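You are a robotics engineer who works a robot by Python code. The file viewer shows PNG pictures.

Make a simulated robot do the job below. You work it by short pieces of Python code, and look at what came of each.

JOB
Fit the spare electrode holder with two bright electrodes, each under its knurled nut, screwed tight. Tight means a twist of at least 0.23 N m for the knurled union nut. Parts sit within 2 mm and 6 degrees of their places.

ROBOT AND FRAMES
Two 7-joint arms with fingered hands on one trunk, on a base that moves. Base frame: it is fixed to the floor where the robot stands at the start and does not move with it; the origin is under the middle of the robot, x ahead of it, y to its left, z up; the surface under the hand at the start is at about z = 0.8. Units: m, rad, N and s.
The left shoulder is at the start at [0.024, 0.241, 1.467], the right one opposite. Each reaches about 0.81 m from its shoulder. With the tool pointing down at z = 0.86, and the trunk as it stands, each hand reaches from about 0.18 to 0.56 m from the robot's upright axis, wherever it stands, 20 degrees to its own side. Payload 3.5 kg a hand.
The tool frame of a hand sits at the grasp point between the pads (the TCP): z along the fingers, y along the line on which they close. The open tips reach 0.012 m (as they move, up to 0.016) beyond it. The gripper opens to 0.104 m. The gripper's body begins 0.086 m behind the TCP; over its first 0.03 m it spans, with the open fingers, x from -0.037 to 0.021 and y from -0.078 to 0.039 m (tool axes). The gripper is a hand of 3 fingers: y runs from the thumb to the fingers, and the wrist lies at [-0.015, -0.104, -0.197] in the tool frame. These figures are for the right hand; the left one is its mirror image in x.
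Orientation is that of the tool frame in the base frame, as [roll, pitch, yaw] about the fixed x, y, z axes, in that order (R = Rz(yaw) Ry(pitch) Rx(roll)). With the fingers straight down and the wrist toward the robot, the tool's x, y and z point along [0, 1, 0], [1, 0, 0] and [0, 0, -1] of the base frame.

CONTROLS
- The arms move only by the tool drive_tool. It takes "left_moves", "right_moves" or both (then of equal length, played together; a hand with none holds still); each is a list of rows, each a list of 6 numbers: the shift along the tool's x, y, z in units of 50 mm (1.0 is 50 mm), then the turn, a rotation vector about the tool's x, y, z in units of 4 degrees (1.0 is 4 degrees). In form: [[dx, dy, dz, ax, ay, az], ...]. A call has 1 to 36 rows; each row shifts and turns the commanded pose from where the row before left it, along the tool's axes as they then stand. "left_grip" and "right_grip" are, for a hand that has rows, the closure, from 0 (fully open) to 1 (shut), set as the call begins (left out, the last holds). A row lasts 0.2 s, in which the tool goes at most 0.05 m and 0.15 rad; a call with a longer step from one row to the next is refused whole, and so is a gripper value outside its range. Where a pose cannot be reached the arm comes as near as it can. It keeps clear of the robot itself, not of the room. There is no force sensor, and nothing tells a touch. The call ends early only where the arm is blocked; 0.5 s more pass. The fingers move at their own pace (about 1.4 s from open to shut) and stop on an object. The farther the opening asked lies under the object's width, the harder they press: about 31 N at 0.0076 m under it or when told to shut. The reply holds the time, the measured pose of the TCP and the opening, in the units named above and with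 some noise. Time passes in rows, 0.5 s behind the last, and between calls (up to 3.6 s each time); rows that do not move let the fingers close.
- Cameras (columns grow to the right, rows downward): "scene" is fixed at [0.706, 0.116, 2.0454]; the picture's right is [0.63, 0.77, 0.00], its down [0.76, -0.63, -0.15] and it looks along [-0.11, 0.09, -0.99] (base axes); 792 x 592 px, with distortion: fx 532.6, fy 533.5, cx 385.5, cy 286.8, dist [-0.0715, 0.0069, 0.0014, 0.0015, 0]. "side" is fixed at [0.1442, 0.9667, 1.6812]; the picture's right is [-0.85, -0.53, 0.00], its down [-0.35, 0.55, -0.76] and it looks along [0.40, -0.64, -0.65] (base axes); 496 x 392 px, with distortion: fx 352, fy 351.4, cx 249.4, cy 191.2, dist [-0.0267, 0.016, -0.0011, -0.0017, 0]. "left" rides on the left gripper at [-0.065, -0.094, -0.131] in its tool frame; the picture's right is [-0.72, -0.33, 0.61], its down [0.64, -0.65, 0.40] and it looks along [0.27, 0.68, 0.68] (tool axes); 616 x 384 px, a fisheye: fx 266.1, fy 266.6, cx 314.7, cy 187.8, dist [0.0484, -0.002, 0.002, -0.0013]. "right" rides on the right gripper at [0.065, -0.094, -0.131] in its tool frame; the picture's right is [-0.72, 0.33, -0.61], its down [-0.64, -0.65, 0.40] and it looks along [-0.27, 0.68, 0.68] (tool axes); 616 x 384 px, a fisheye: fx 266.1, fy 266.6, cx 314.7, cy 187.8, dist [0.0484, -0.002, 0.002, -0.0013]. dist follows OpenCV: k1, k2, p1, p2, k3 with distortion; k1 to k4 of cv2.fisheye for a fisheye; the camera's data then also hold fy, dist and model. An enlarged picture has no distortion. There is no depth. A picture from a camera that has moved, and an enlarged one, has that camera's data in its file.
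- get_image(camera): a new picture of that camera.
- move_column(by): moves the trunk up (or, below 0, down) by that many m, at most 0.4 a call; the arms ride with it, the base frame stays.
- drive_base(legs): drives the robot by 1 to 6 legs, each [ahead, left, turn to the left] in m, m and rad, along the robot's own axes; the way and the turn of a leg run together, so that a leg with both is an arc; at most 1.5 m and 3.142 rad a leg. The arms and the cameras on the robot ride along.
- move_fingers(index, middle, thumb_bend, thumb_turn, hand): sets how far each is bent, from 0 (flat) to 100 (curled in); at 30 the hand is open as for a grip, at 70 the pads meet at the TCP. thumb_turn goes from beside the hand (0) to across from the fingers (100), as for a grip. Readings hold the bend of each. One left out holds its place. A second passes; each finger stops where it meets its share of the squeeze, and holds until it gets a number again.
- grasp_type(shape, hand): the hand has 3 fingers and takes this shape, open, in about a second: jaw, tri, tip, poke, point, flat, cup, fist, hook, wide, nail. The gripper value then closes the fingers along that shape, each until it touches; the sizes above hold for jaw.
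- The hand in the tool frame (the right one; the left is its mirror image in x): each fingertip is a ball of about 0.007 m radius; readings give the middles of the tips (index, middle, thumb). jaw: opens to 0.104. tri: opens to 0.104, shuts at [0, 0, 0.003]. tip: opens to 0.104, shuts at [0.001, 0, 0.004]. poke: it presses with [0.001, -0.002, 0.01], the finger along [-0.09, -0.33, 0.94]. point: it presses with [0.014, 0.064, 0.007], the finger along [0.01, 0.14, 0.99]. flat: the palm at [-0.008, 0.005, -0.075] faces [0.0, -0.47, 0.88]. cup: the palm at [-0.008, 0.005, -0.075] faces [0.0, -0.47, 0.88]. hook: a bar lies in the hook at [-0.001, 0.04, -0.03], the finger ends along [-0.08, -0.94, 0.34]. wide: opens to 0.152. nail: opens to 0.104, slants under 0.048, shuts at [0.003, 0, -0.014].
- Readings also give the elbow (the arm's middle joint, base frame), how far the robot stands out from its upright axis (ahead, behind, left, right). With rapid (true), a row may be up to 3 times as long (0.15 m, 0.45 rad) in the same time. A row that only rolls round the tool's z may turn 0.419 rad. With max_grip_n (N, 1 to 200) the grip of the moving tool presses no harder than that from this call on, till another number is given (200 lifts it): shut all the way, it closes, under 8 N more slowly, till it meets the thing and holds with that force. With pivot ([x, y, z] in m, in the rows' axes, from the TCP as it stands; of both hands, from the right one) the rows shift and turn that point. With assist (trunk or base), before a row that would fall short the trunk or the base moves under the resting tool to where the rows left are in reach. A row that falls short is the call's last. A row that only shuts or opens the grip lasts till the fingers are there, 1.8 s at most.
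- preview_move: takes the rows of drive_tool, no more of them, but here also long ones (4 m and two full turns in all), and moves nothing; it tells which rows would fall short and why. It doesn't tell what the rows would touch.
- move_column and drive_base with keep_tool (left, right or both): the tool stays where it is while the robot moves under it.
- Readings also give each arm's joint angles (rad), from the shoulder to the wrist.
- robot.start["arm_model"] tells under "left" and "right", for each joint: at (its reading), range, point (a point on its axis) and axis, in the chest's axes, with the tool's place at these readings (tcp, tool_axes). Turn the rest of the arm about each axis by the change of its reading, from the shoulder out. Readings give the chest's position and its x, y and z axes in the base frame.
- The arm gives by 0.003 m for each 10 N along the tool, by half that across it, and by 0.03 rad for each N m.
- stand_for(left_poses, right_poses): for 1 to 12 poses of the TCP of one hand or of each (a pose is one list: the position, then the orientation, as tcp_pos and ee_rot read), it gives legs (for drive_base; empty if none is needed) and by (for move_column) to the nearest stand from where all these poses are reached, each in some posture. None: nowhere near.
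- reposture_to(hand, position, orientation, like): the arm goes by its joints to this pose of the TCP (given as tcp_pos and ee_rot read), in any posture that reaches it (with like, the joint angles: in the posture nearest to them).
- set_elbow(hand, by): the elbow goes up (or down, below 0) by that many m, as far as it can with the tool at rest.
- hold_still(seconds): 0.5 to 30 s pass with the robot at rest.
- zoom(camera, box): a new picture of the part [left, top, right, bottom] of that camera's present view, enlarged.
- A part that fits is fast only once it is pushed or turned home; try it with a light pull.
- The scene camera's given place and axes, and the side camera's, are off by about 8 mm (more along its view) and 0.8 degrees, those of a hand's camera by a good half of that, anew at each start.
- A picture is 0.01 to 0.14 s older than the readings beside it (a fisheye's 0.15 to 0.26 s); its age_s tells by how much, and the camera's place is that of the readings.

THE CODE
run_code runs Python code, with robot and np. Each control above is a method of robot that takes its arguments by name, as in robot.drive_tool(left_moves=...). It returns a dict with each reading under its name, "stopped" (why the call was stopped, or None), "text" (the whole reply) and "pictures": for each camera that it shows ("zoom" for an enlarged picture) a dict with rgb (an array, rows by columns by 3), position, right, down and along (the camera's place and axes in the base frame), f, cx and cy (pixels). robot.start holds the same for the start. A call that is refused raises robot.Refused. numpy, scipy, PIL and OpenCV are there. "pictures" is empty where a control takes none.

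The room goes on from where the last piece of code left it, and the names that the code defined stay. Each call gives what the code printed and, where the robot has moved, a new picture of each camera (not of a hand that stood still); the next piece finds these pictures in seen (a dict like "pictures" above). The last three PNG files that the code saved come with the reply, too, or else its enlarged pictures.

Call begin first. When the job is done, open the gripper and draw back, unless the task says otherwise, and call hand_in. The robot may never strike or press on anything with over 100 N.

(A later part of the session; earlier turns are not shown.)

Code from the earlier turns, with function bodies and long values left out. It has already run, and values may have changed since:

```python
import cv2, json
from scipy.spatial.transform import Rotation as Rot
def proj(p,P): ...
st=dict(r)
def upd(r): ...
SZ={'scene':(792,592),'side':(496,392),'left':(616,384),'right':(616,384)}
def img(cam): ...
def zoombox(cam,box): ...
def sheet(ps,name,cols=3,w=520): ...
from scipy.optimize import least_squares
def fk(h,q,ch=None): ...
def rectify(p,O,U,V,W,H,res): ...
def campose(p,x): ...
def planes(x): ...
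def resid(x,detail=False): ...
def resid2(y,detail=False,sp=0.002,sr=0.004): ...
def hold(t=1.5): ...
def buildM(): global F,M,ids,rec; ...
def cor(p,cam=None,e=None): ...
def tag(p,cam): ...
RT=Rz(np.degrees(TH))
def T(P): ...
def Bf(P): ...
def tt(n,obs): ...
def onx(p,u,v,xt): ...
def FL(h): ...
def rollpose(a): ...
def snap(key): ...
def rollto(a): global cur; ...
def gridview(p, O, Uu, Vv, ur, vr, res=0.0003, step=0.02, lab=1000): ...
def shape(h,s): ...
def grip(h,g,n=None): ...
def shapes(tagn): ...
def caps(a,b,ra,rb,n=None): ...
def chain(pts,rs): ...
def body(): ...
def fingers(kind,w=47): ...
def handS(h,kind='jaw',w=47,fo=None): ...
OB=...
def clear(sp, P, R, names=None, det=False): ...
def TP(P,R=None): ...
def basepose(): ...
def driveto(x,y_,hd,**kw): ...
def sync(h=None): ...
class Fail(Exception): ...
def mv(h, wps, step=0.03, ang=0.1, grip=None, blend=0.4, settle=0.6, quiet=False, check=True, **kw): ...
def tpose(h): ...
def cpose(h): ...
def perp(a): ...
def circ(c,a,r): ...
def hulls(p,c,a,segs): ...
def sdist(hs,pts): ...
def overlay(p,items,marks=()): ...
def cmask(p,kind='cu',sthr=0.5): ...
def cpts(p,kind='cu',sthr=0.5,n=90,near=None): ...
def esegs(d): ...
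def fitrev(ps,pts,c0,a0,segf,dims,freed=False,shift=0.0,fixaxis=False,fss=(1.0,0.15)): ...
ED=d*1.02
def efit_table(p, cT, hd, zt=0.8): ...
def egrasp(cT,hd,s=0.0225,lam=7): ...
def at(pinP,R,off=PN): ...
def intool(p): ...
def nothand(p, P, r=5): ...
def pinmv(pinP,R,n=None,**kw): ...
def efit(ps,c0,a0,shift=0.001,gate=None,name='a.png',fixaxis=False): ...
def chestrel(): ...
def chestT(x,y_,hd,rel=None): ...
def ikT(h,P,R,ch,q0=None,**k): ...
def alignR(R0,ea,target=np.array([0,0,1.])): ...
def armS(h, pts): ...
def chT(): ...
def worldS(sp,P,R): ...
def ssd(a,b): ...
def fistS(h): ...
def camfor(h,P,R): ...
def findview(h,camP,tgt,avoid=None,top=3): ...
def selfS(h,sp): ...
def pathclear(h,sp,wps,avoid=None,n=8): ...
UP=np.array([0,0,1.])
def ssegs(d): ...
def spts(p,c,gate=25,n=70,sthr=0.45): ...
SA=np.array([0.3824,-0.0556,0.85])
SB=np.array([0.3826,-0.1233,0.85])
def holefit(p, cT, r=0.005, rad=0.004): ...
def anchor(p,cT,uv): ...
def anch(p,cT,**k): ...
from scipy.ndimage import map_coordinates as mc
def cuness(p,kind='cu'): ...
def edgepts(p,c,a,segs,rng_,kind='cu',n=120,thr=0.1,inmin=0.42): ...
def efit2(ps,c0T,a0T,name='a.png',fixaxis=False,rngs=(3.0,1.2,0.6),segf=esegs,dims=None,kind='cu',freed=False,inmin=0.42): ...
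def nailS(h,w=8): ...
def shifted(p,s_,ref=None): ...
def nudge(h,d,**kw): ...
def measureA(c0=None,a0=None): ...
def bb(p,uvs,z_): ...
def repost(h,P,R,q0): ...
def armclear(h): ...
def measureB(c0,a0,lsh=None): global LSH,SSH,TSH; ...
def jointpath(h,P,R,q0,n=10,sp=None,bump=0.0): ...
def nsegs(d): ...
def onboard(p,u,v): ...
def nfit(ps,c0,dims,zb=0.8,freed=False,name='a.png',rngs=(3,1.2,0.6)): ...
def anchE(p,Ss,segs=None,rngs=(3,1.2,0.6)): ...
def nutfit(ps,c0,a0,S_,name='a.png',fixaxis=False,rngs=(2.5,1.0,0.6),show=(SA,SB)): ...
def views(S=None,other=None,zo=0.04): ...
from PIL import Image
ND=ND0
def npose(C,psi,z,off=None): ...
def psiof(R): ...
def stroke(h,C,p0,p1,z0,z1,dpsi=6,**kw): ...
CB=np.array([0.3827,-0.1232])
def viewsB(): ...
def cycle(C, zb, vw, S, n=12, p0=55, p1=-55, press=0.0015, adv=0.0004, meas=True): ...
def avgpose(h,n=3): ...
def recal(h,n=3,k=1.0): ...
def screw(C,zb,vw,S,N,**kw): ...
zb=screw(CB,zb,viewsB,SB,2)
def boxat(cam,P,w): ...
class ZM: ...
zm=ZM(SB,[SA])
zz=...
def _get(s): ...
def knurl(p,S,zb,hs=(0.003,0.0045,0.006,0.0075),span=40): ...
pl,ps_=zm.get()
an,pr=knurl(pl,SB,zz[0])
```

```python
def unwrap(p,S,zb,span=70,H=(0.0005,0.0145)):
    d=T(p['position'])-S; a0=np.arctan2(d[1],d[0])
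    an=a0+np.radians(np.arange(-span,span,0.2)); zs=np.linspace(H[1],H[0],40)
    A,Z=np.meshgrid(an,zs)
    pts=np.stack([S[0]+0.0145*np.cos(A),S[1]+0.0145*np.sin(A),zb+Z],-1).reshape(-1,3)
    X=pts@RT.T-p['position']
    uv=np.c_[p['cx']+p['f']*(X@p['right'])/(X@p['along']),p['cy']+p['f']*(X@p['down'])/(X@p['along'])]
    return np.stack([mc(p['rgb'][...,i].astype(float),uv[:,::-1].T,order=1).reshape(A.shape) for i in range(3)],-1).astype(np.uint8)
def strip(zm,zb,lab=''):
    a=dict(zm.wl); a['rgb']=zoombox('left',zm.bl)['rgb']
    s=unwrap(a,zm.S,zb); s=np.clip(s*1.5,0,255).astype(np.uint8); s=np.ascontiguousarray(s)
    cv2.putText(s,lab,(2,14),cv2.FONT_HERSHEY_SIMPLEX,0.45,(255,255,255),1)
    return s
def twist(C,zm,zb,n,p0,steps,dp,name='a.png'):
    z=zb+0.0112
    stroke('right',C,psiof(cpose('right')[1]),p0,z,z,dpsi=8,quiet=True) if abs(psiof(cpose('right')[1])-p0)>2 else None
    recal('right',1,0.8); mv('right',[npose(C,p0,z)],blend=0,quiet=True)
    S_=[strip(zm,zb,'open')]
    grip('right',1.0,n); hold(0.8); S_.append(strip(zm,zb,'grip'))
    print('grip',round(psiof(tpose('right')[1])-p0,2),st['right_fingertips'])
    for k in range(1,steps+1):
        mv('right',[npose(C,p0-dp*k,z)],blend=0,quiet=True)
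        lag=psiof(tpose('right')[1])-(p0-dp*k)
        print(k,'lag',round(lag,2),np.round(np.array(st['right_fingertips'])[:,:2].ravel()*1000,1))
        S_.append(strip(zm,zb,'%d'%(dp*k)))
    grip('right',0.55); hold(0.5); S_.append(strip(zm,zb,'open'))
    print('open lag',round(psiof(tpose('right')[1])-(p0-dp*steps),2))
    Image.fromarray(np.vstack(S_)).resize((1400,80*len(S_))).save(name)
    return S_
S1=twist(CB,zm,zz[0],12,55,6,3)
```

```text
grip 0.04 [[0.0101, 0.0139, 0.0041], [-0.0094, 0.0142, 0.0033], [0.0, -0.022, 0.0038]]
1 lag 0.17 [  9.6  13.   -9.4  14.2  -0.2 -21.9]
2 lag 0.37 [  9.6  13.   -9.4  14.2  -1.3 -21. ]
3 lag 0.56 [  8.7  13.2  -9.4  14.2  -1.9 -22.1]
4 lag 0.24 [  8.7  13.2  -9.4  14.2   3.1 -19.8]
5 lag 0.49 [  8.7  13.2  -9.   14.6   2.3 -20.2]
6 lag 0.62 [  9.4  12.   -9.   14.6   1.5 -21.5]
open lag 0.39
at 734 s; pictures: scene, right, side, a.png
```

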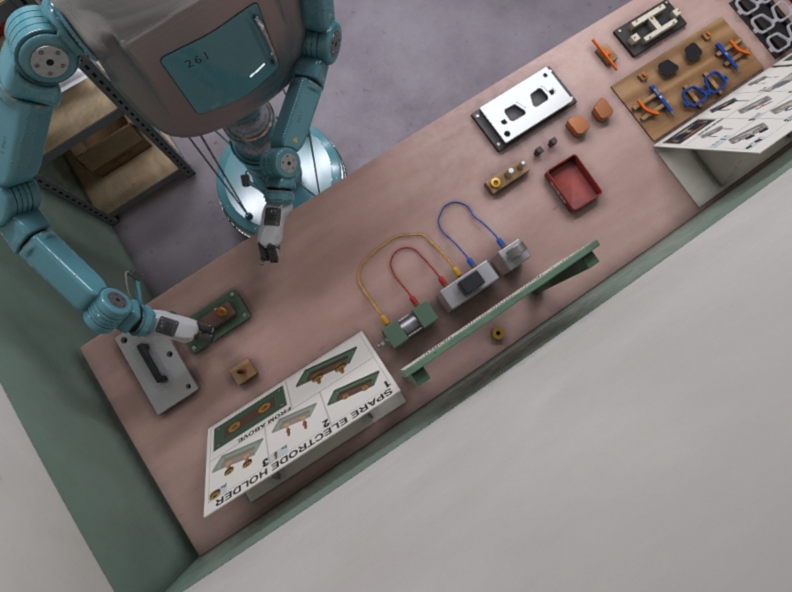

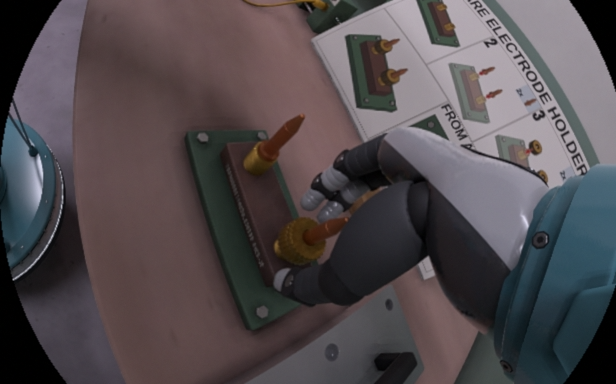

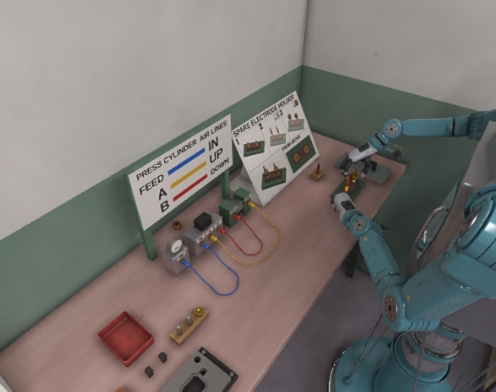

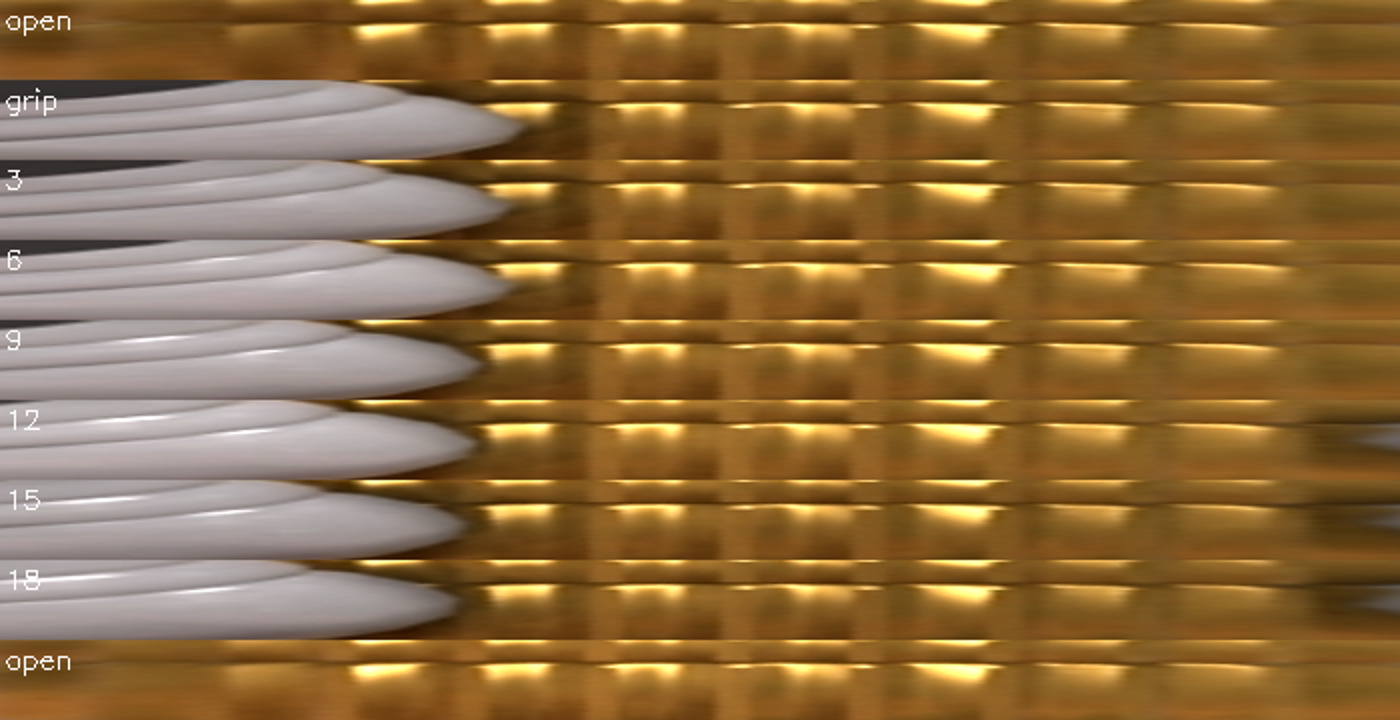

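```python
S2=twist(CB,zm,zz[0],31,55,10,3)
```

```text
grip 0.1 [[0.0099, 0.0149, 0.0049], [-0.0107, 0.0127, 0.0029], [0.0, -0.0174, 0.0029]]
1 lag 0.29 [  8.5  15.2 -10.7  12.7  -3.  -18.1]
2 lag 0.31 [  7.3  15.   -9.9  14.5  -3.2 -18.7]
3 lag 0.33 [  7.3  15.   -9.4  13.9  -3.2 -18.7]
4 lag 0.87 [  7.3  14.2  -9.4  13.9  -2.5 -18.9]
5 lag 0.6 [  7.4  14.5  -9.4  12.6  -1.4 -18.6]
6 lag 0.56 [  6.3  14.5  -9.4  12.6  -1.4 -18.6]
7 lag 0.76 [  6.3  14.5  -9.4  12.6  -1.4 -18.6]
8 lag 0.43 [  4.7  18.6 -11.3   8.2   2.4 -18. ]
9 lag -0.69 [  6.7  17.   -8.6   6.1  -0.1 -15.7]
10 lag -0.38 [  6.7  17.   -8.6   6.1  -0.8 -14.6]
open lag 0.01
at 754 s; pictures: scene, right, side, a.png
```

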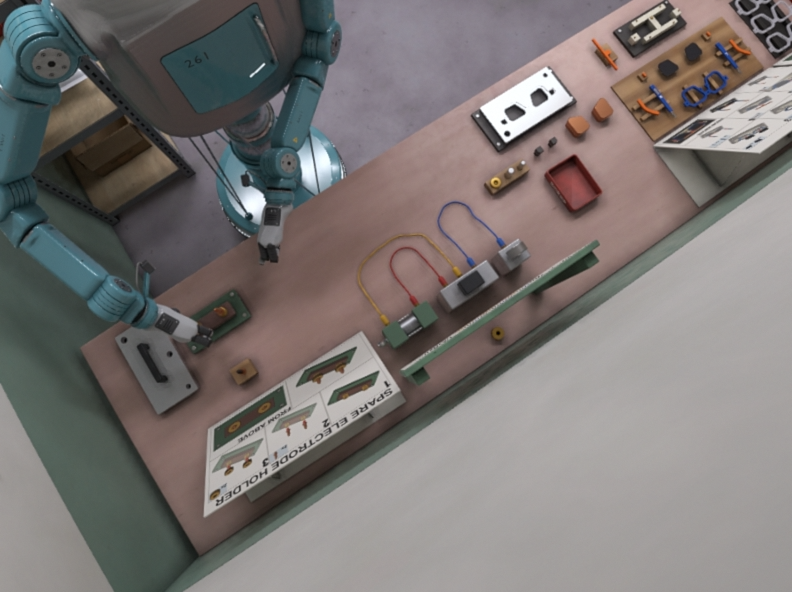

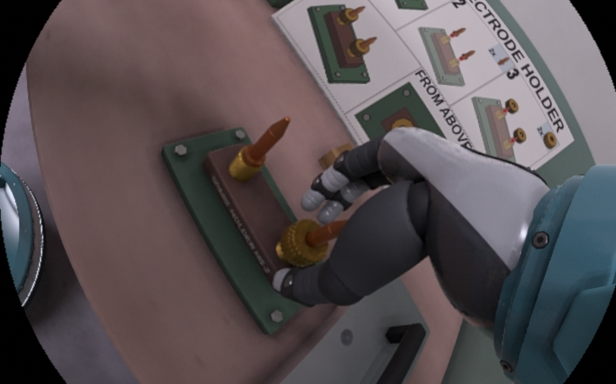

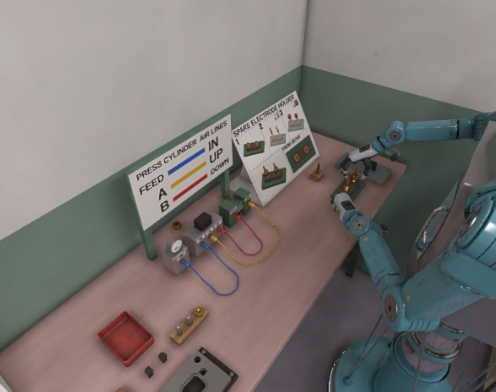

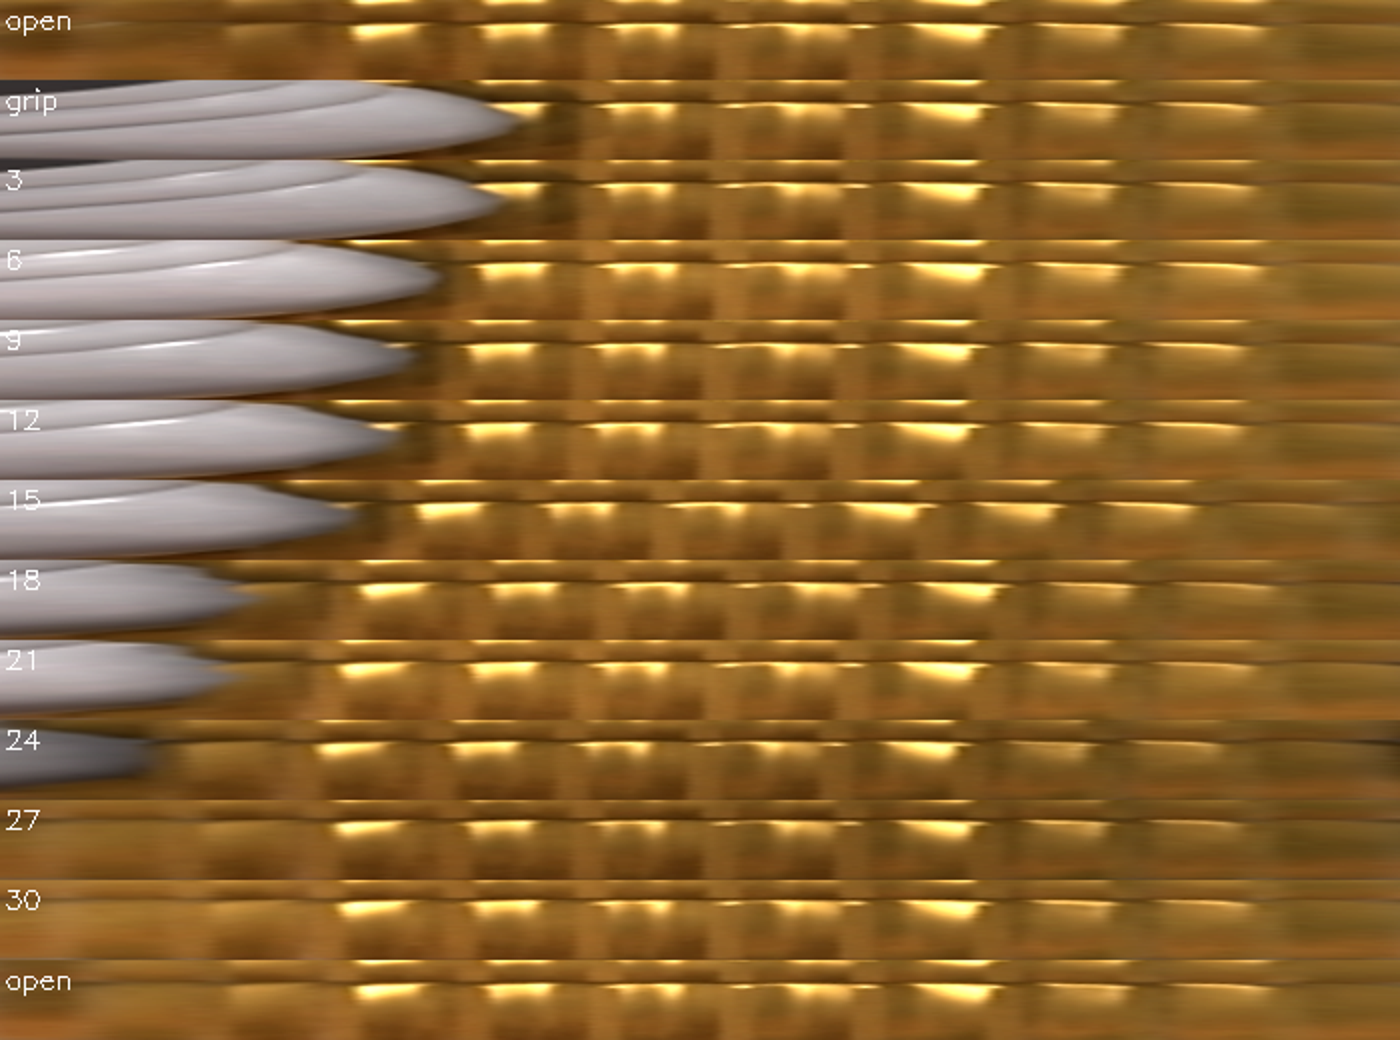

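```python
r=upd(robot.set_elbow(hand='right',by=-0.03))
S3=twist(CB,zm,zz[0],31,55,8,3)
```

```text
grip 0.1 [[0.0099, 0.0141, 0.0043], [-0.0092, 0.0156, 0.0042], [-0.0006, -0.0192, 0.0032]]
1 lag 0.23 [  9.9  14.1  -9.2  15.6  -0.8 -19. ]
2 lag 0.71 [ 10.1  14.6  -8.4  15.   -1.8 -19.1]
3 lag 0.56 [ 11.9  12.3  -8.4  15.   -2.  -17.5]
4 lag 0.41 [  8.9  14.5 -10.4  12.9   1.  -18.7]
5 lag 0.26 [ 10.3  14.9  -9.2  12.    0.  -19.2]
6 lag 0.51 [  4.7  16.   -9.2  12.   -1.6 -18.6]
7 lag 0.35 [  4.4  15.8  -9.4  13.   -2.8 -17.5]
8 lag 0.55 [  3.6  15.4  -9.4  13.   -3.8 -17.8]
open lag 0.03
at 772 s; pictures: scene, right, side, a.png
```

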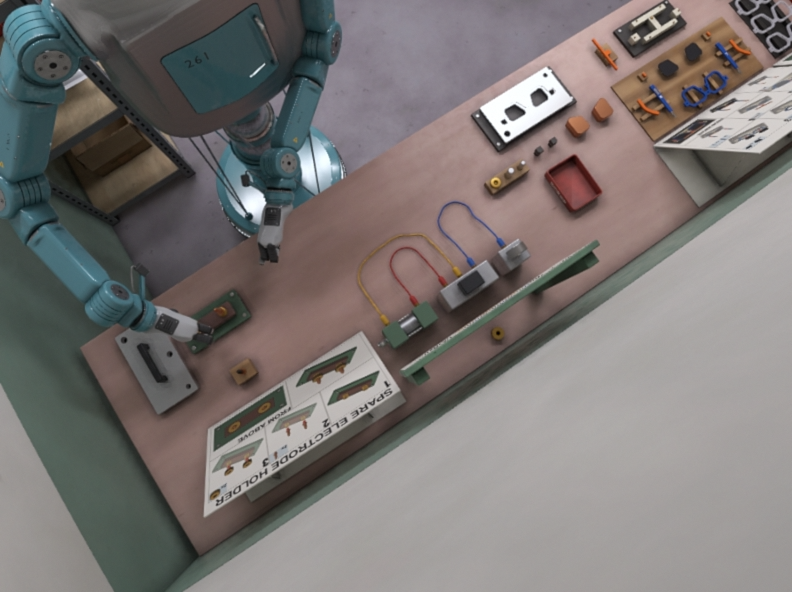

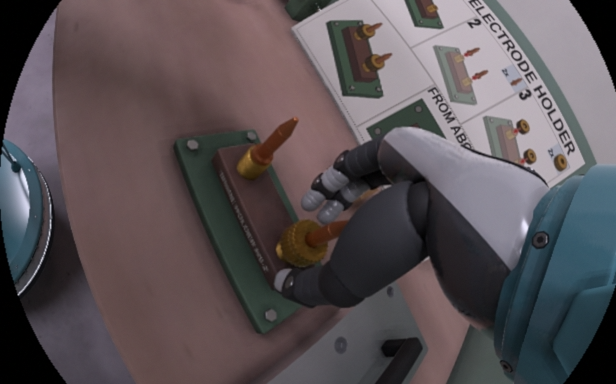

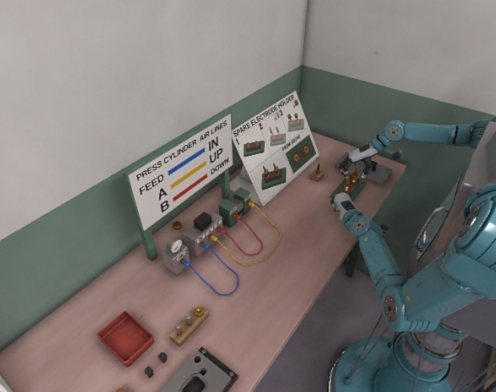

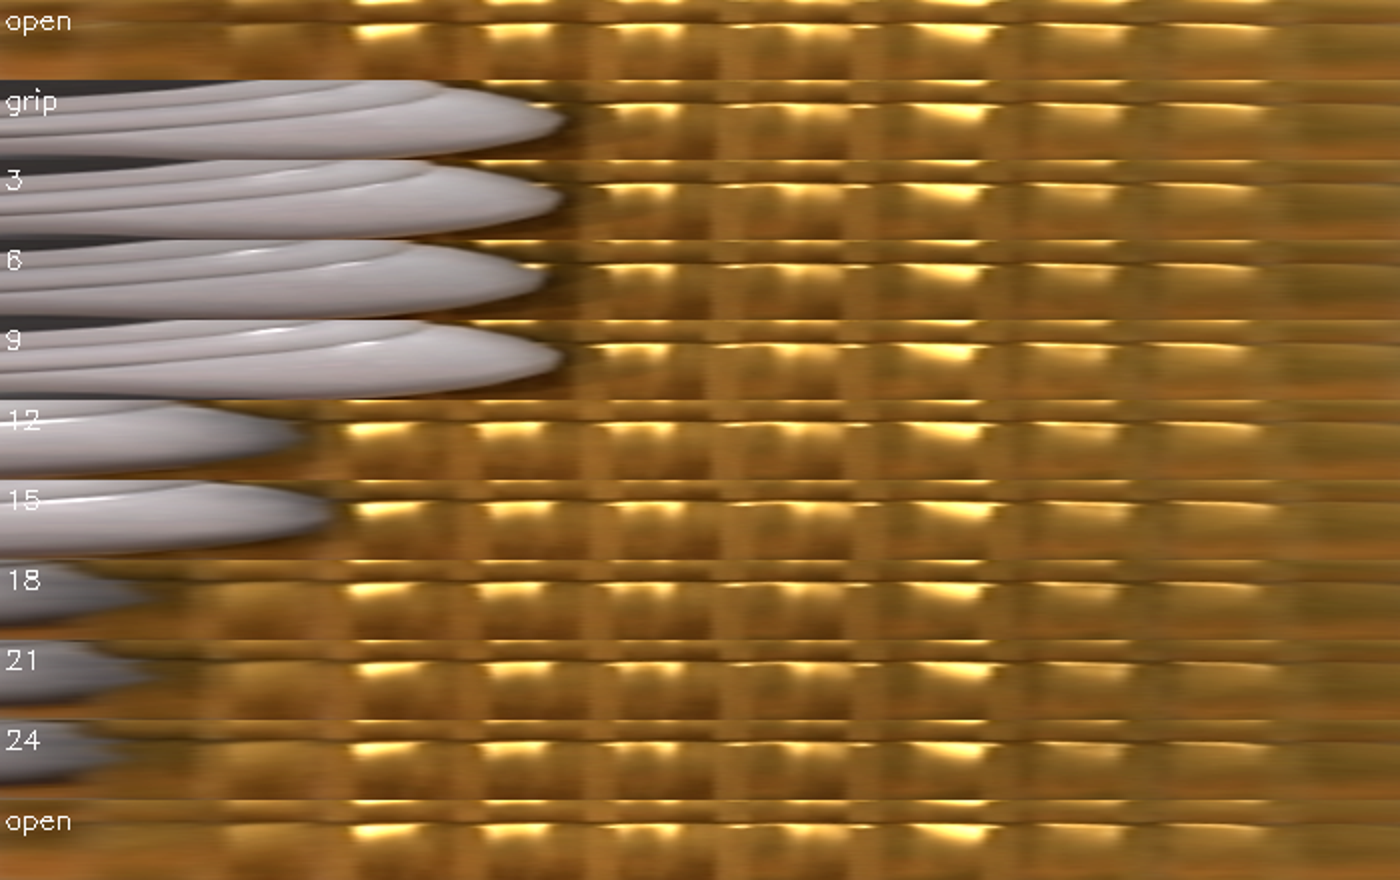

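```python
def devs(h='right'):
    P,R=tpose(h); Pc,Rc=cpose(h)
    return np.r_[(P-Pc)@Rc*1000, np.degrees(Rot.from_matrix(Rc.T@R).as_rotvec())]
def twist2(C,zm,zb,n,p0,steps,dp,dz=0.0112,name='a.png',close=True,off=None,op=0.55):
    z=zb+dz
    pc=psiof(cpose('right')[1])
    if abs(pc-p0)>2:
        n_=int(np.ceil(abs(pc-p0)/8)); mv('right',[npose(C,pc+(p0-pc)*k/n_,z,off) for k in range(1,n_+1)],blend=0,quiet=True,ang=0.149)
    recal('right',1,0.8); mv('right',[npose(C,p0,z,off)],blend=0,quiet=True)
    S_=[strip(zm,zb,'open')]
    def lg(l): print(l,np.round(devs(),2),np.round(np.array(st['right_fingertips']).ravel()*1000,1),st['right_joint angles'])
    lg('open')
    if close: grip('right',1.0,n); hold(0.8); S_.append(strip(zm,zb,'grip')); lg('grip')
    for k in range(1,steps+1):
        mv('right',[npose(C,p0-dp*k,z,off)],blend=0,quiet=True); lg(dp*k)
        S_.append(strip(zm,zb,'%d'%(dp*k)))
    grip('right',op); hold(0.5); S_.append(strip(zm,zb,'open')); lg('open')
    if name: Image.fromarray(np.vstack(S_)).resize((1400,80*len(S_))).save(name)
    return S_
np.set_printoptions(linewidth=220,suppress=True)
_=twist2(CB,zm,zz[0],31,55,5,3,close=False,name=None)
S4=twist2(CB,zm,zz[0],200,55,6,3,dz=0.0095)
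```

```text
open [ 0.05 -0.77 -1.95 -0.15  0.23 -0.15] [  8.9  30.4   4.   -8.4  31.1   4.2   0.2 -30.4   3.7] [0.387, 0.841, -0.421, 1.285, 1.491, -1.047, -1.117]
3 [ 0.54 -0.17 -0.75 -0.03  0.17 -0.23] [  8.9  30.4   4.   -8.4  31.1   4.2   0.2 -30.4   3.7] [0.367, 0.848, -0.414, 1.312, 1.47, -1.014, -1.052]
6 [ 0.14 -0.95 -0.15 -0.03  0.29 -0.31] [  8.9  30.4   4.   -8.4  31.1   4.2   0.2 -30.4   3.7] [0.347, 0.853, -0.407, 1.333, 1.449, -0.981, -0.993]
9 [ 1.67 -0.32 -0.45 -0.15  0.23 -0.39] [  8.9  30.4   4.   -8.4  31.1   4.2   0.2 -30.4   3.7] [0.328, 0.86, -0.403, 1.363, 1.417, -0.948, -0.918]
12 [ 0.94  0.99 -0.55  0.09  0.34 -0.46] [  8.9  30.4   4.   -8.4  31.1   4.2   0.2 -30.4   3.7] [0.307, 0.866, -0.398, 1.388, 1.386, -0.915, -0.845]
15 [ 0.9   1.05 -0.65  0.03  0.29 -0.37] [  8.9  30.4   4.   -8.4  31.1   4.2   0.2 -30.4   3.7] [0.286, 0.871, -0.393, 1.415, 1.347, -0.883, -0.766]
open [ 1.07  1.17 -0.55  0.03  0.29 -0.37] [  8.9  30.4   4.   -8.4  31.1   4.2   0.2 -30.4   3.7] [0.286, 0.871, -0.393, 1.415, 1.347, -0.883, -0.766]
open [-0.98 -0.44 -2.05 -0.09  0.17  0.02] [  8.9  30.4   4.   -8.4  31.1   4.2   0.2 -30.4   3.7] [0.394, 0.836, -0.422, 1.269, 1.491, -1.045, -1.122]
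grip [-2.48 -0.37 -0.55 -0.26  0.06  0.42] [  7.3  15.6   3.9  -8.   12.8   3.1   1.4 -19.2   3.2] [0.391, 0.836, -0.419, 1.269, 1.492, -1.042, -1.124]
3 [-2.78 -0.51 -0.25  0.09  0.    0.11] [ 10.1  15.7   4.6  -8.9  11.8   3.1   0.  -18.7   2.9] [0.374, 0.845, -0.417, 1.3, 1.463, -1.009, -1.052]
6 [-2.94  0.65 -1.25  0.09 -0.23  0.26] [  7.7  14.7   3.8  -8.9  11.8   3.1  -1.2 -19.6   3.6] [0.349, 0.853, -0.41, 1.333, 1.436, -0.97, -0.981]
9 [-3.43  0.79 -1.15 -0.09 -0.11  0.01] [ 12.   13.7   4.4  -7.8  12.6   2.8  -1.4 -19.    3.4] [0.326, 0.86, -0.401, 1.36, 1.414, -0.937, -0.916]
12 [-3.06  0.89 -1.05 -0.26  0.06  0.11] [  9.9  13.5   4.4  -8.7  13.    3.7  -2.5 -19.4   1.2] [0.305, 0.866, -0.396, 1.386, 1.382, -0.906, -0.841]
15 [-2.62  1.01 -1.05 -0.32 -0.17 -0.37] [  8.9  15.2   3.5  -8.7  13.    3.7  -2.5 -19.4   1.2] [0.284, 0.871, -0.391, 1.414, 1.349, -0.876, -0.777]
18 [-1.63 -0.33 -0.35 -0.15  0.06 -0.39] [  9.2  13.8   4.   -8.7  13.    3.7  -3.4 -18.5   2. ] [0.269, 0.876, -0.389, 1.44, 1.304, -0.853, -0.688]
open [-0.28  1.46 -0.15  0.03 -0.06  0.07] [  8.7  29.8   3.6  -7.6  30.8   4.2   0.  -32.3   2.3] [0.267, 0.876, -0.389, 1.447, 1.293, -0.85, -0.67]
at 796 s; pictures: scene, right, side, a.png
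```

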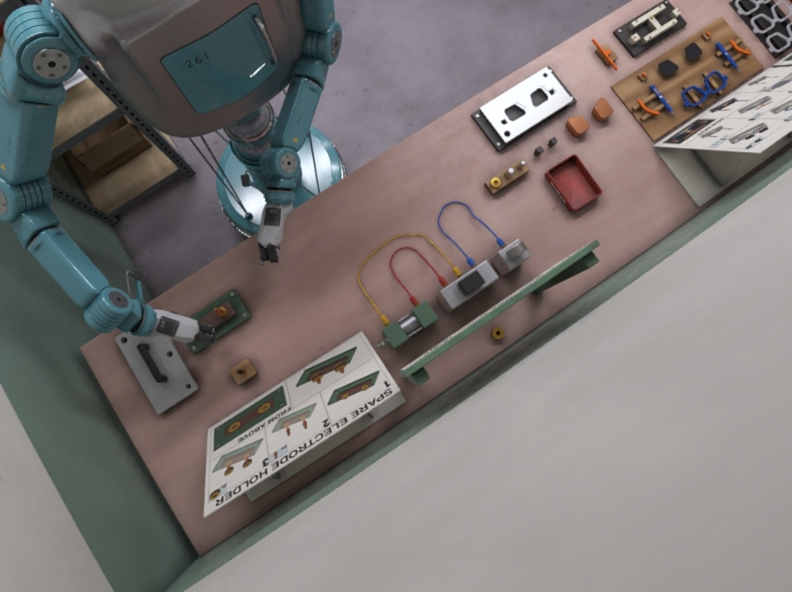

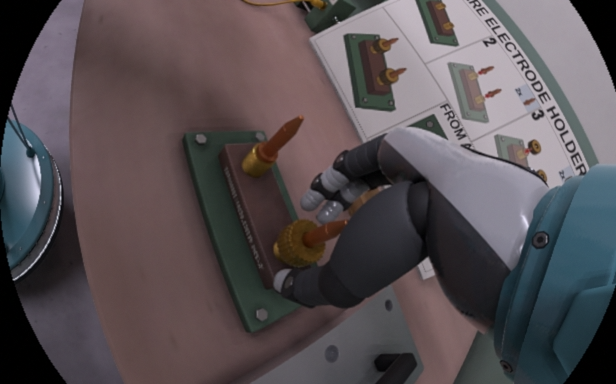

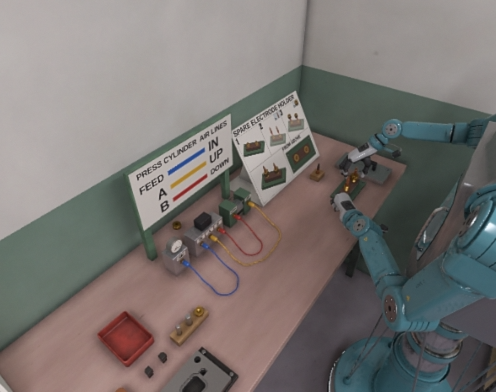

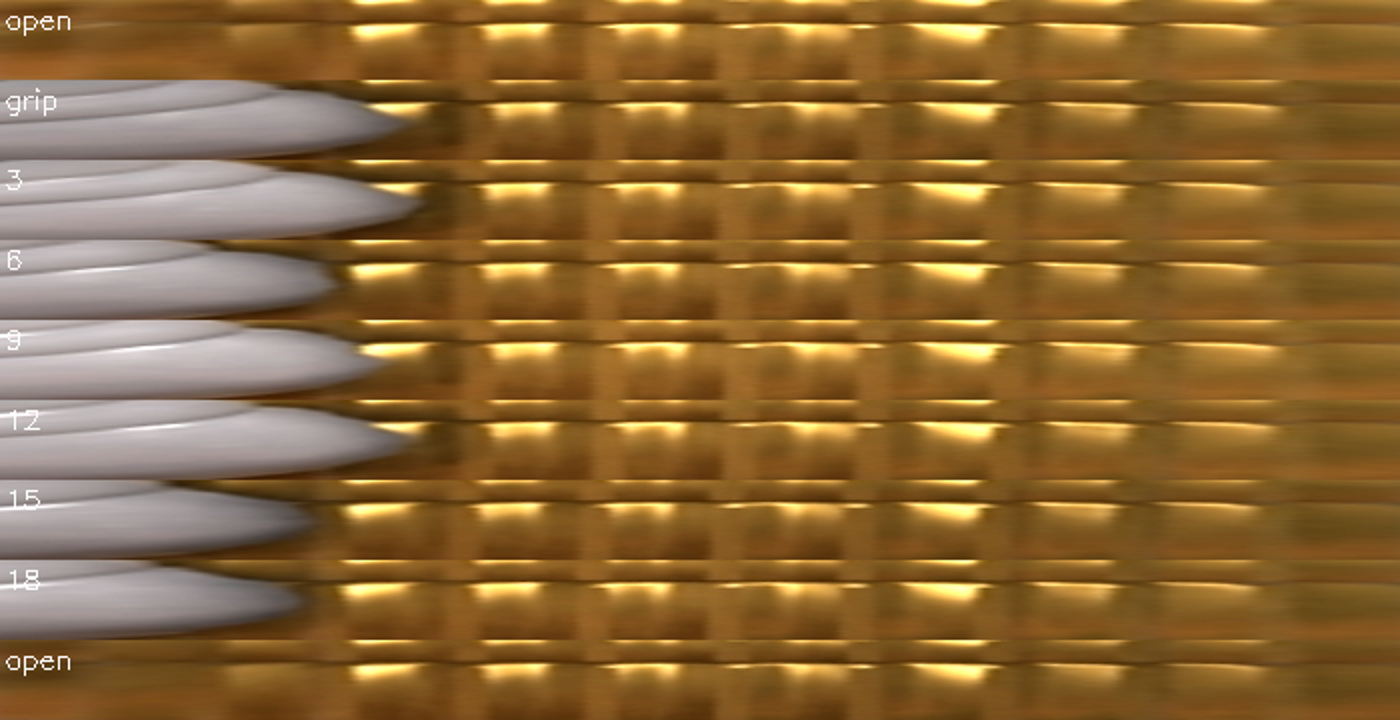

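```python
z=zz[0]+0.0112
stroke('right',CB,37,0,z,z,dpsi=8,quiet=True)
print({k:v for k,v in OB.items() if 'wood' in k or 'burnt' in k or 'blk' in k})
shape('right','jaw'); grip('right',0.55)
print(st['right_fingertips'])
S5=twist2(CB,zm,zz[0],200,50,8,3,dz=0.0105,off=np.array([-0.0005,-0.001,0]))
```

```text
{'burnt': [0.49, 0.54, -0.115, -0.06, 0.8, 0.87]}
[[0.0063, 0.0305, 0.0039], [-0.0112, 0.0304, 0.0036], [0.0, -0.0298, 0.0033]]
open [-0.11  0.24 -0.75  0.21  0.    0.06] [  6.3  30.5   3.9 -11.2  30.4   3.6  -1.  -30.8   1.9] [0.367, 0.881, -0.476, 1.335, 1.484, -0.939, -0.993]
grip [-0.39 -0.19 -0.65  0.21  0.    0.06] [  5.2  14.3   4.3 -11.2  12.1   2.8  -0.1 -20.3   2.9] [0.367, 0.883, -0.476, 1.335, 1.485, -0.939, -0.993]
3 [ 0.01 -1.63  1.05 -0.09  0.06 -0.19] [ 13.7   8.8   1.4 -12.   14.5   2.9  -1.1 -19.6   3.4] [0.342, 0.89, -0.468, 1.361, 1.466, -0.904, -0.934]
6 [ 3.75  1.3   0.35 -0.09  0.46 -0.72] [  5.1  11.1   3.4 -12.2  16.4   4.   -3.6 -19.9   2. ] [0.321, 0.899, -0.468, 1.396, 1.436, -0.878, -0.859]
9 [ 6.35  7.85  0.25 -0.49  0.46 -0.74] [  5.4   3.3   1.4 -10.7   9.3   4.1  14.6  10.2  -6.2] [0.311, 0.895, -0.469, 1.421, 1.395, -0.84, -0.775]
12 [ 6.52  7.18 -2.45 -0.66  0.58 -0.76] [  5.6   3.9   2.2 -10.6   8.7   5.3  15.    9.6  -6.2] [0.295, 0.904, -0.466, 1.45, 1.349, -0.813, -0.682]
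15 [ 7.    7.29 -2.35 -0.78  0.46 -0.44] [  5.5   3.2   2.2 -10.6   8.7   5.3  15.    9.6  -6.2] [0.274, 0.908, -0.461, 1.48, 1.293, -0.782, -0.586]
18 [ 7.5   7.61 -1.75 -0.83  0.52 -0.52] [  5.5   3.2   2.2 -10.6   8.7   5.3  15.    9.6  -6.2] [0.262, 0.909, -0.457, 1.497, 1.244, -0.764, -0.504]
21 [ 6.98  7.84 -1.45 -0.83  0.63 -0.59] [  5.2   4.1   1.3 -11.3  10.2   5.   15.    9.6  -6.2] [0.244, 0.909, -0.449, 1.52, 1.187, -0.747, -0.417]
24 [ 7.31  7.49 -1.95 -0.89  0.23 -0.5 ] [  5.2   4.1   1.3 -11.3  10.2   5.   15.    9.6  -6.2] [0.225, 0.909, -0.44, 1.552, 1.107, -0.737, -0.309]
open [ 0.17 -0.1  -1.65 -0.15  0.11 -0.1 ] [  5.7  30.6   4.2 -11.5  31.2   4.2   0.2 -30.9   3.1] [0.218, 0.92, -0.435, 1.545, 1.112, -0.74, -0.311]
at 819 s; pictures: scene, right, side, a.png
```

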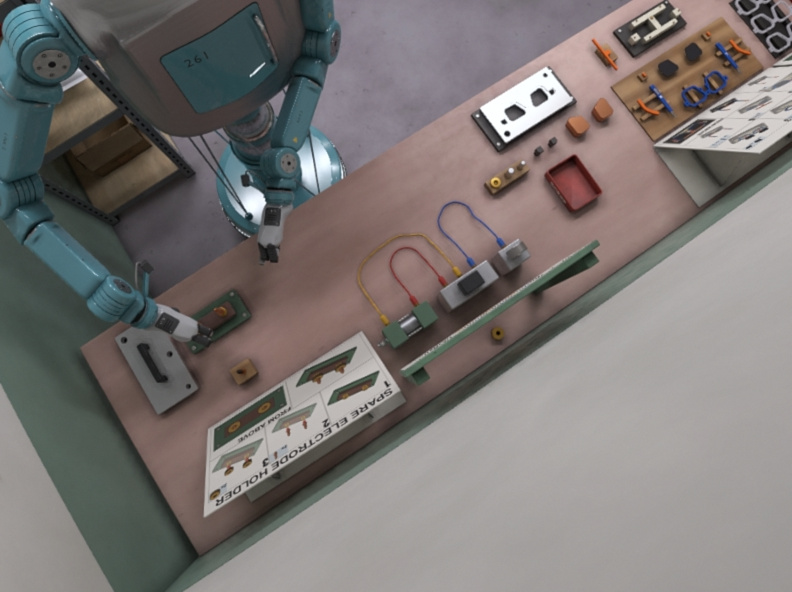

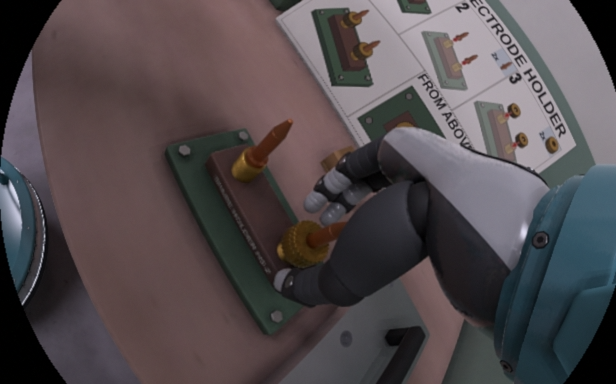

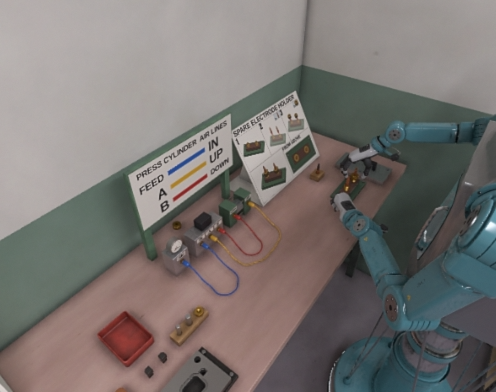

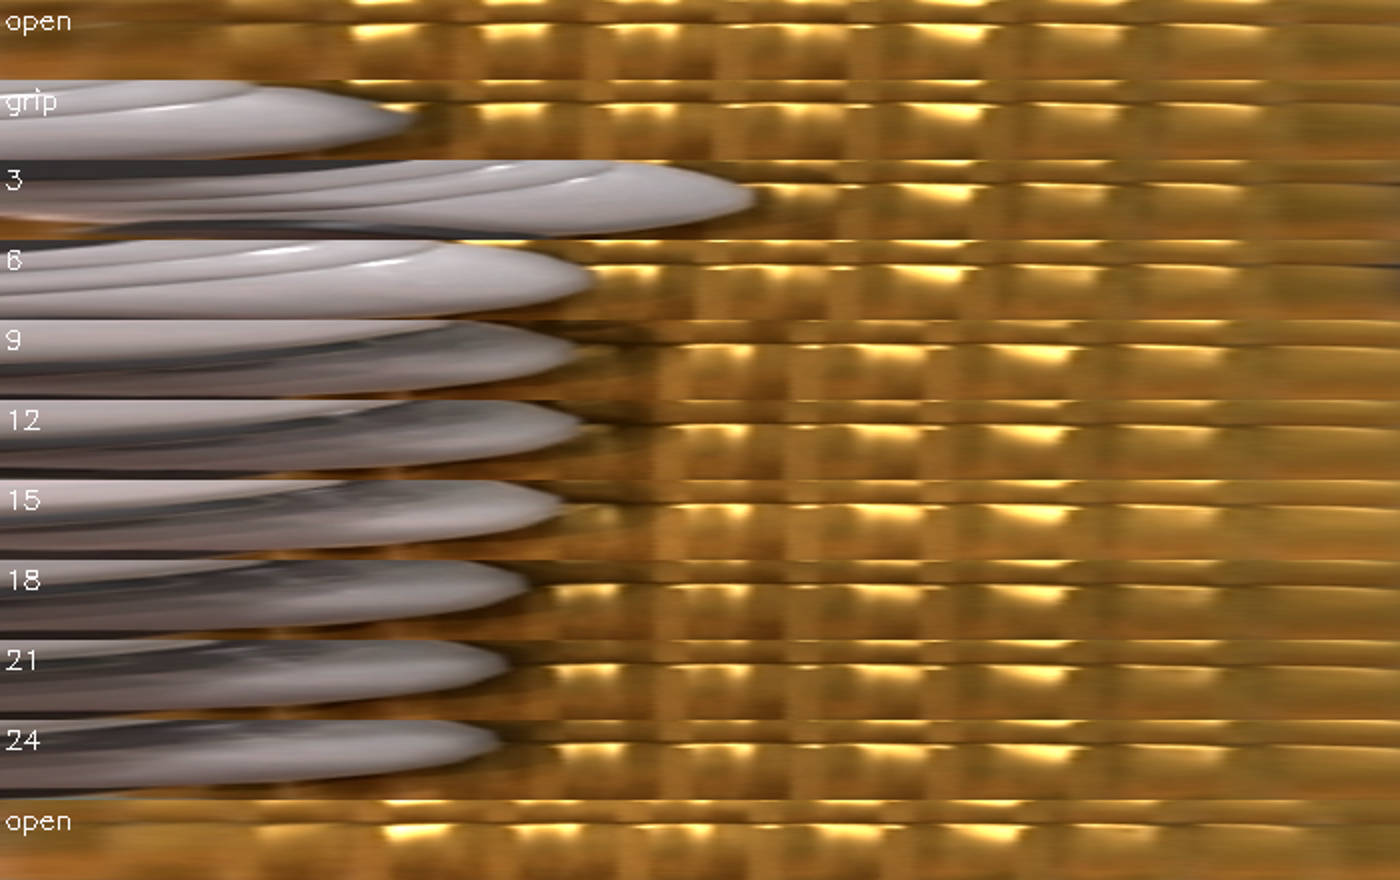

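```python
def vline(s):
    g=s[:,200:600].astype(float).sum(2)
    pr=np.log(g+10).mean(1)
    return pr
from scipy.ndimage import shift as ndshift
def vshift(a,b):
    pa,pb=vline(a),vline(b)
    ds=np.arange(-1,1,0.005); sl=slice(4,22)
    def c(d):
        x=ndshift(pa,d,order=3,mode='nearest')[sl]; y=pb[sl]
        A=np.c_[x,np.ones(len(x)),np.arange(len(x))]
        return np.linalg.lstsq(A,y,rcond=None)[1][0]
    return ds[np.argmin([c(d) for d in ds])]*14/39
for nm,S_ in (('S1',S1),('S2',S2),('S3',S3),('S4',S4),('S5',S5)):
    print(nm,round(vshift(S1[0],S_[0]),3),round(vshift(S1[0],S_[-1]),3))
zm.z(zz[1])
```

```text
S1 0.0 0.018
S2 0.002 0.052
S3 0.013 0.043
S4 0.023 0.023
S5 0.034 0.092
nut z mm [-6.49 -6.66]
at 819 s; pictures: a.png
```

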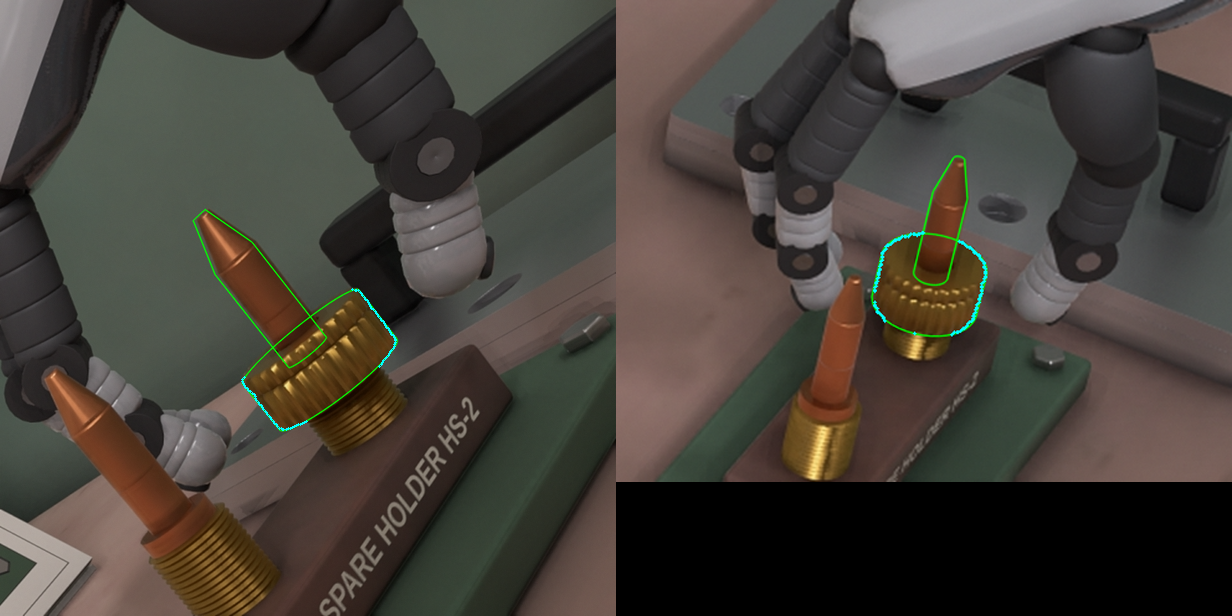

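```python
z=zz[0]+0.0112
recal('right',1,0.8)
stroke('right',CB,26,0,z,z,dpsi=8,quiet=True)
shape('right','tri'); grip('right',0.55,31)
def phase(a,b):
    # shift of knurl pattern in deg (positive = tightened), modulo a tooth
    def pr(s):
        g=np.log(s[14:34,:].astype(float).sum(2).mean(0)+10); 
        from scipy.ndimage import gaussian_filter1d as gf
        g=gf(g,1.5)-gf(g,25); return g
    pa,pb=pr(a),pr(b); ds=np.arange(-33,33.1,0.5); sl=slice(200,560)
    cs=[np.corrcoef(ndshift(pa,-d,order=1,mode='nearest')[sl],pb[sl])[0,1] for d in ds]
    return round(ds[np.argmax(cs)]*0.2,1),round(max(cs),2)
def goopen(C,psi,z,off=None):
    pc=psiof(cpose('right')[1])
    if abs(pc-psi)>2:
        n_=int(np.ceil(abs(pc-psi)/8)); mv('right',[npose(C,pc+(psi-pc)*k/n_,z,off) for k in range(1,n_+1)],blend=0,quiet=True,ang=0.149)
    recal('right',1,0.8); mv('right',[npose(C,psi,z,off)],blend=0,quiet=True)
def brisk(C,zm,zb,n=31,p0=50,tot=24,dp=6,dz=0.0112,off=None):
    z=zb+dz
    goopen(C,p0,z,off); s0=strip(zm,zb); d0=devs()
    grip('right',1.0,n)
    d1=devs()
    if np.abs(d1[:2]).max()>4: grip('right',0.55); print('abort',d1); return
    mv('right',[npose(C,p0-dp*k,z,off) for k in range(1,int(tot/dp)+1)],blend=0,quiet=True,settle=0,ang=0.149)
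    d2=devs(); ft=np.round(np.array(st['right_fingertips'])[:,:2].ravel()*1000,1)
    grip('right',0.55); d3=devs()
    goopen(C,p0,z,off); s1=strip(zm,zb)
    print('grip',np.round(d1,1),'\nload',np.round(d2,2),ft,'\nopen',np.round(d3,2))
    print('phase',phase(s0,s1),'dz',round(vshift(s0,s1),3)); zm.z(zb,None)
    return s0,s1
print(phase(S5[0],S5[-1]),phase(S1[0],S2[-1]))
B1=brisk(CB,zm,zz[0],off=np.array([0.0022,-0.001,0]))
B2=brisk(CB,zm,zz[0],off=np.array([0.0022,-0.001,0]))
Image.fromarray(np.vstack([*B1,*B2])).resize((1400,320)).save('a.png')
```

```text
(np.float64(-3.3), np.float64(0.93)) (np.float64(-0.1), np.float64(0.97))
grip [-0.  -1.   0.1 -0.2  0.1 -0.3] 
load [-0.08  0.04  0.35 -0.26  0.   -0.28] [  7.8  13.4  -8.4  14.2  -4.9 -18.9] 
open [-0.33  0.69 -0.75 -0.09 -0.    0.01]
phase (np.float64(0.2), np.float64(1.0)) dz -0.014
nut z mm [-6.46 -6.61]
grip [ 0.3 -0.4  0.1  0.2 -0.1  0.2] 
load [ 0.45  0.89  0.65 -0.03 -0.17 -0.39] [  7.1  14.5 -10.   12.3  -5.2 -19.2] 
open [-1.13  2.2  -3.45 -0.03 -0.17 -0.28]
phase (np.float64(0.3), np.float64(1.0)) dz 0.002
nut z mm [-6.45 -6.59]
at 844 s; pictures: scene, right, side, a.png
```

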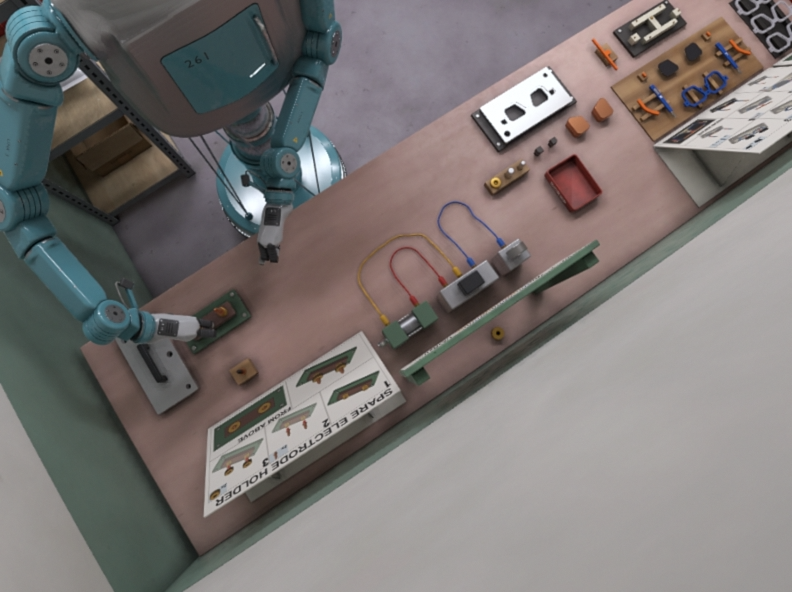

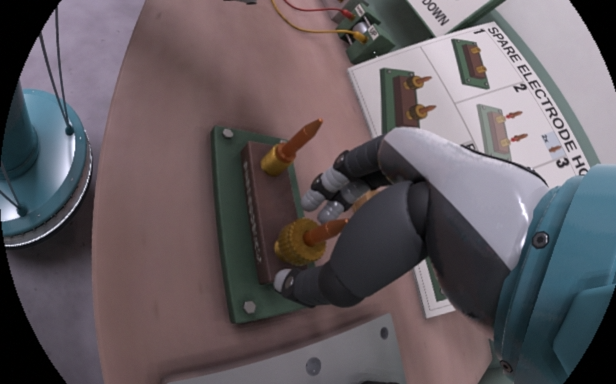

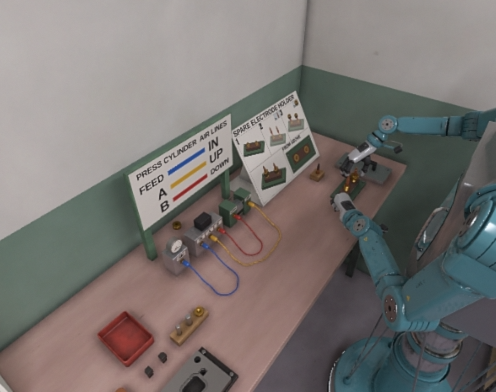

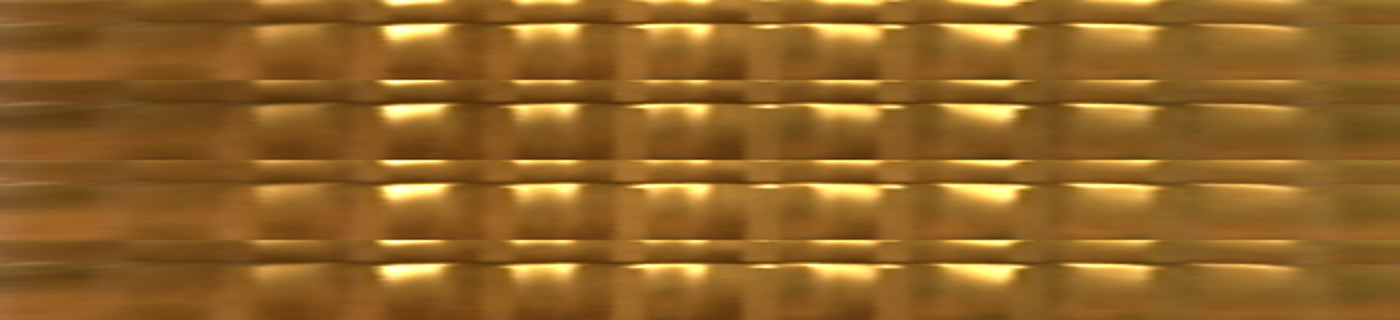

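```python
ch=chT()
def jac(h,q,ch):
    o=fk(h,q,ch); P0,R0=o[0],o[1]; J=np.zeros((6,7))
    for i in range(7):
        qq=np.array(q,float); qq[i]+=1e-5; o=fk(h,qq,ch)
        J[:3,i]=(o[0]-P0)@R0/1e-5; J[3:,i]=Rot.from_matrix(R0.T@o[1]).as_rotvec()/1e-5
    return J
ql=np.array([0.225, 0.909, -0.44, 1.552, 1.107, -0.737, -0.309]); qo=np.array([0.218, 0.92, -0.435, 1.545, 1.112, -0.74, -0.311])
J=jac('right',qo,ch); d=J@(ql-qo); print(d[:3]*1000,np.degrees(d[3:]))
print(np.round(J,3))
tau=J.T@np.array([7,7.5,0,0,0,0])/10.3; print('tau per N',np.round(tau,3),'dq',ql-qo, 'ratio',np.round((ql-qo)/tau,3))
```

```text
[ 6.1983  6.6344 -1.561 ] [-0.7706  0.2243 -0.5198]
[[-0.199 -0.454 -0.305  0.291  0.168 -0.067  0.035]
 [ 0.411 -0.245  0.168  0.219  0.044  0.191  0.012]
 [-0.41  -0.13  -0.314 -0.224 -0.036 -0.096 -0.009]
 [-0.899  0.433 -0.759 -0.624 -0.206 -0.952 -0.   ]
 [-0.438 -0.888 -0.263  0.031  0.957 -0.244  0.602]
 [-0.003  0.158  0.596 -0.781  0.203  0.184  0.799]]
tau per N [ 0.164 -0.487 -0.085  0.358  0.146  0.093  0.033] dq [ 0.007 -0.011 -0.005  0.007 -0.005  0.003  0.002] ratio [ 0.043  0.023  0.059  0.02  -0.034  0.032  0.061]
at 844 s; pictures: none, as the robot has not moved
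```

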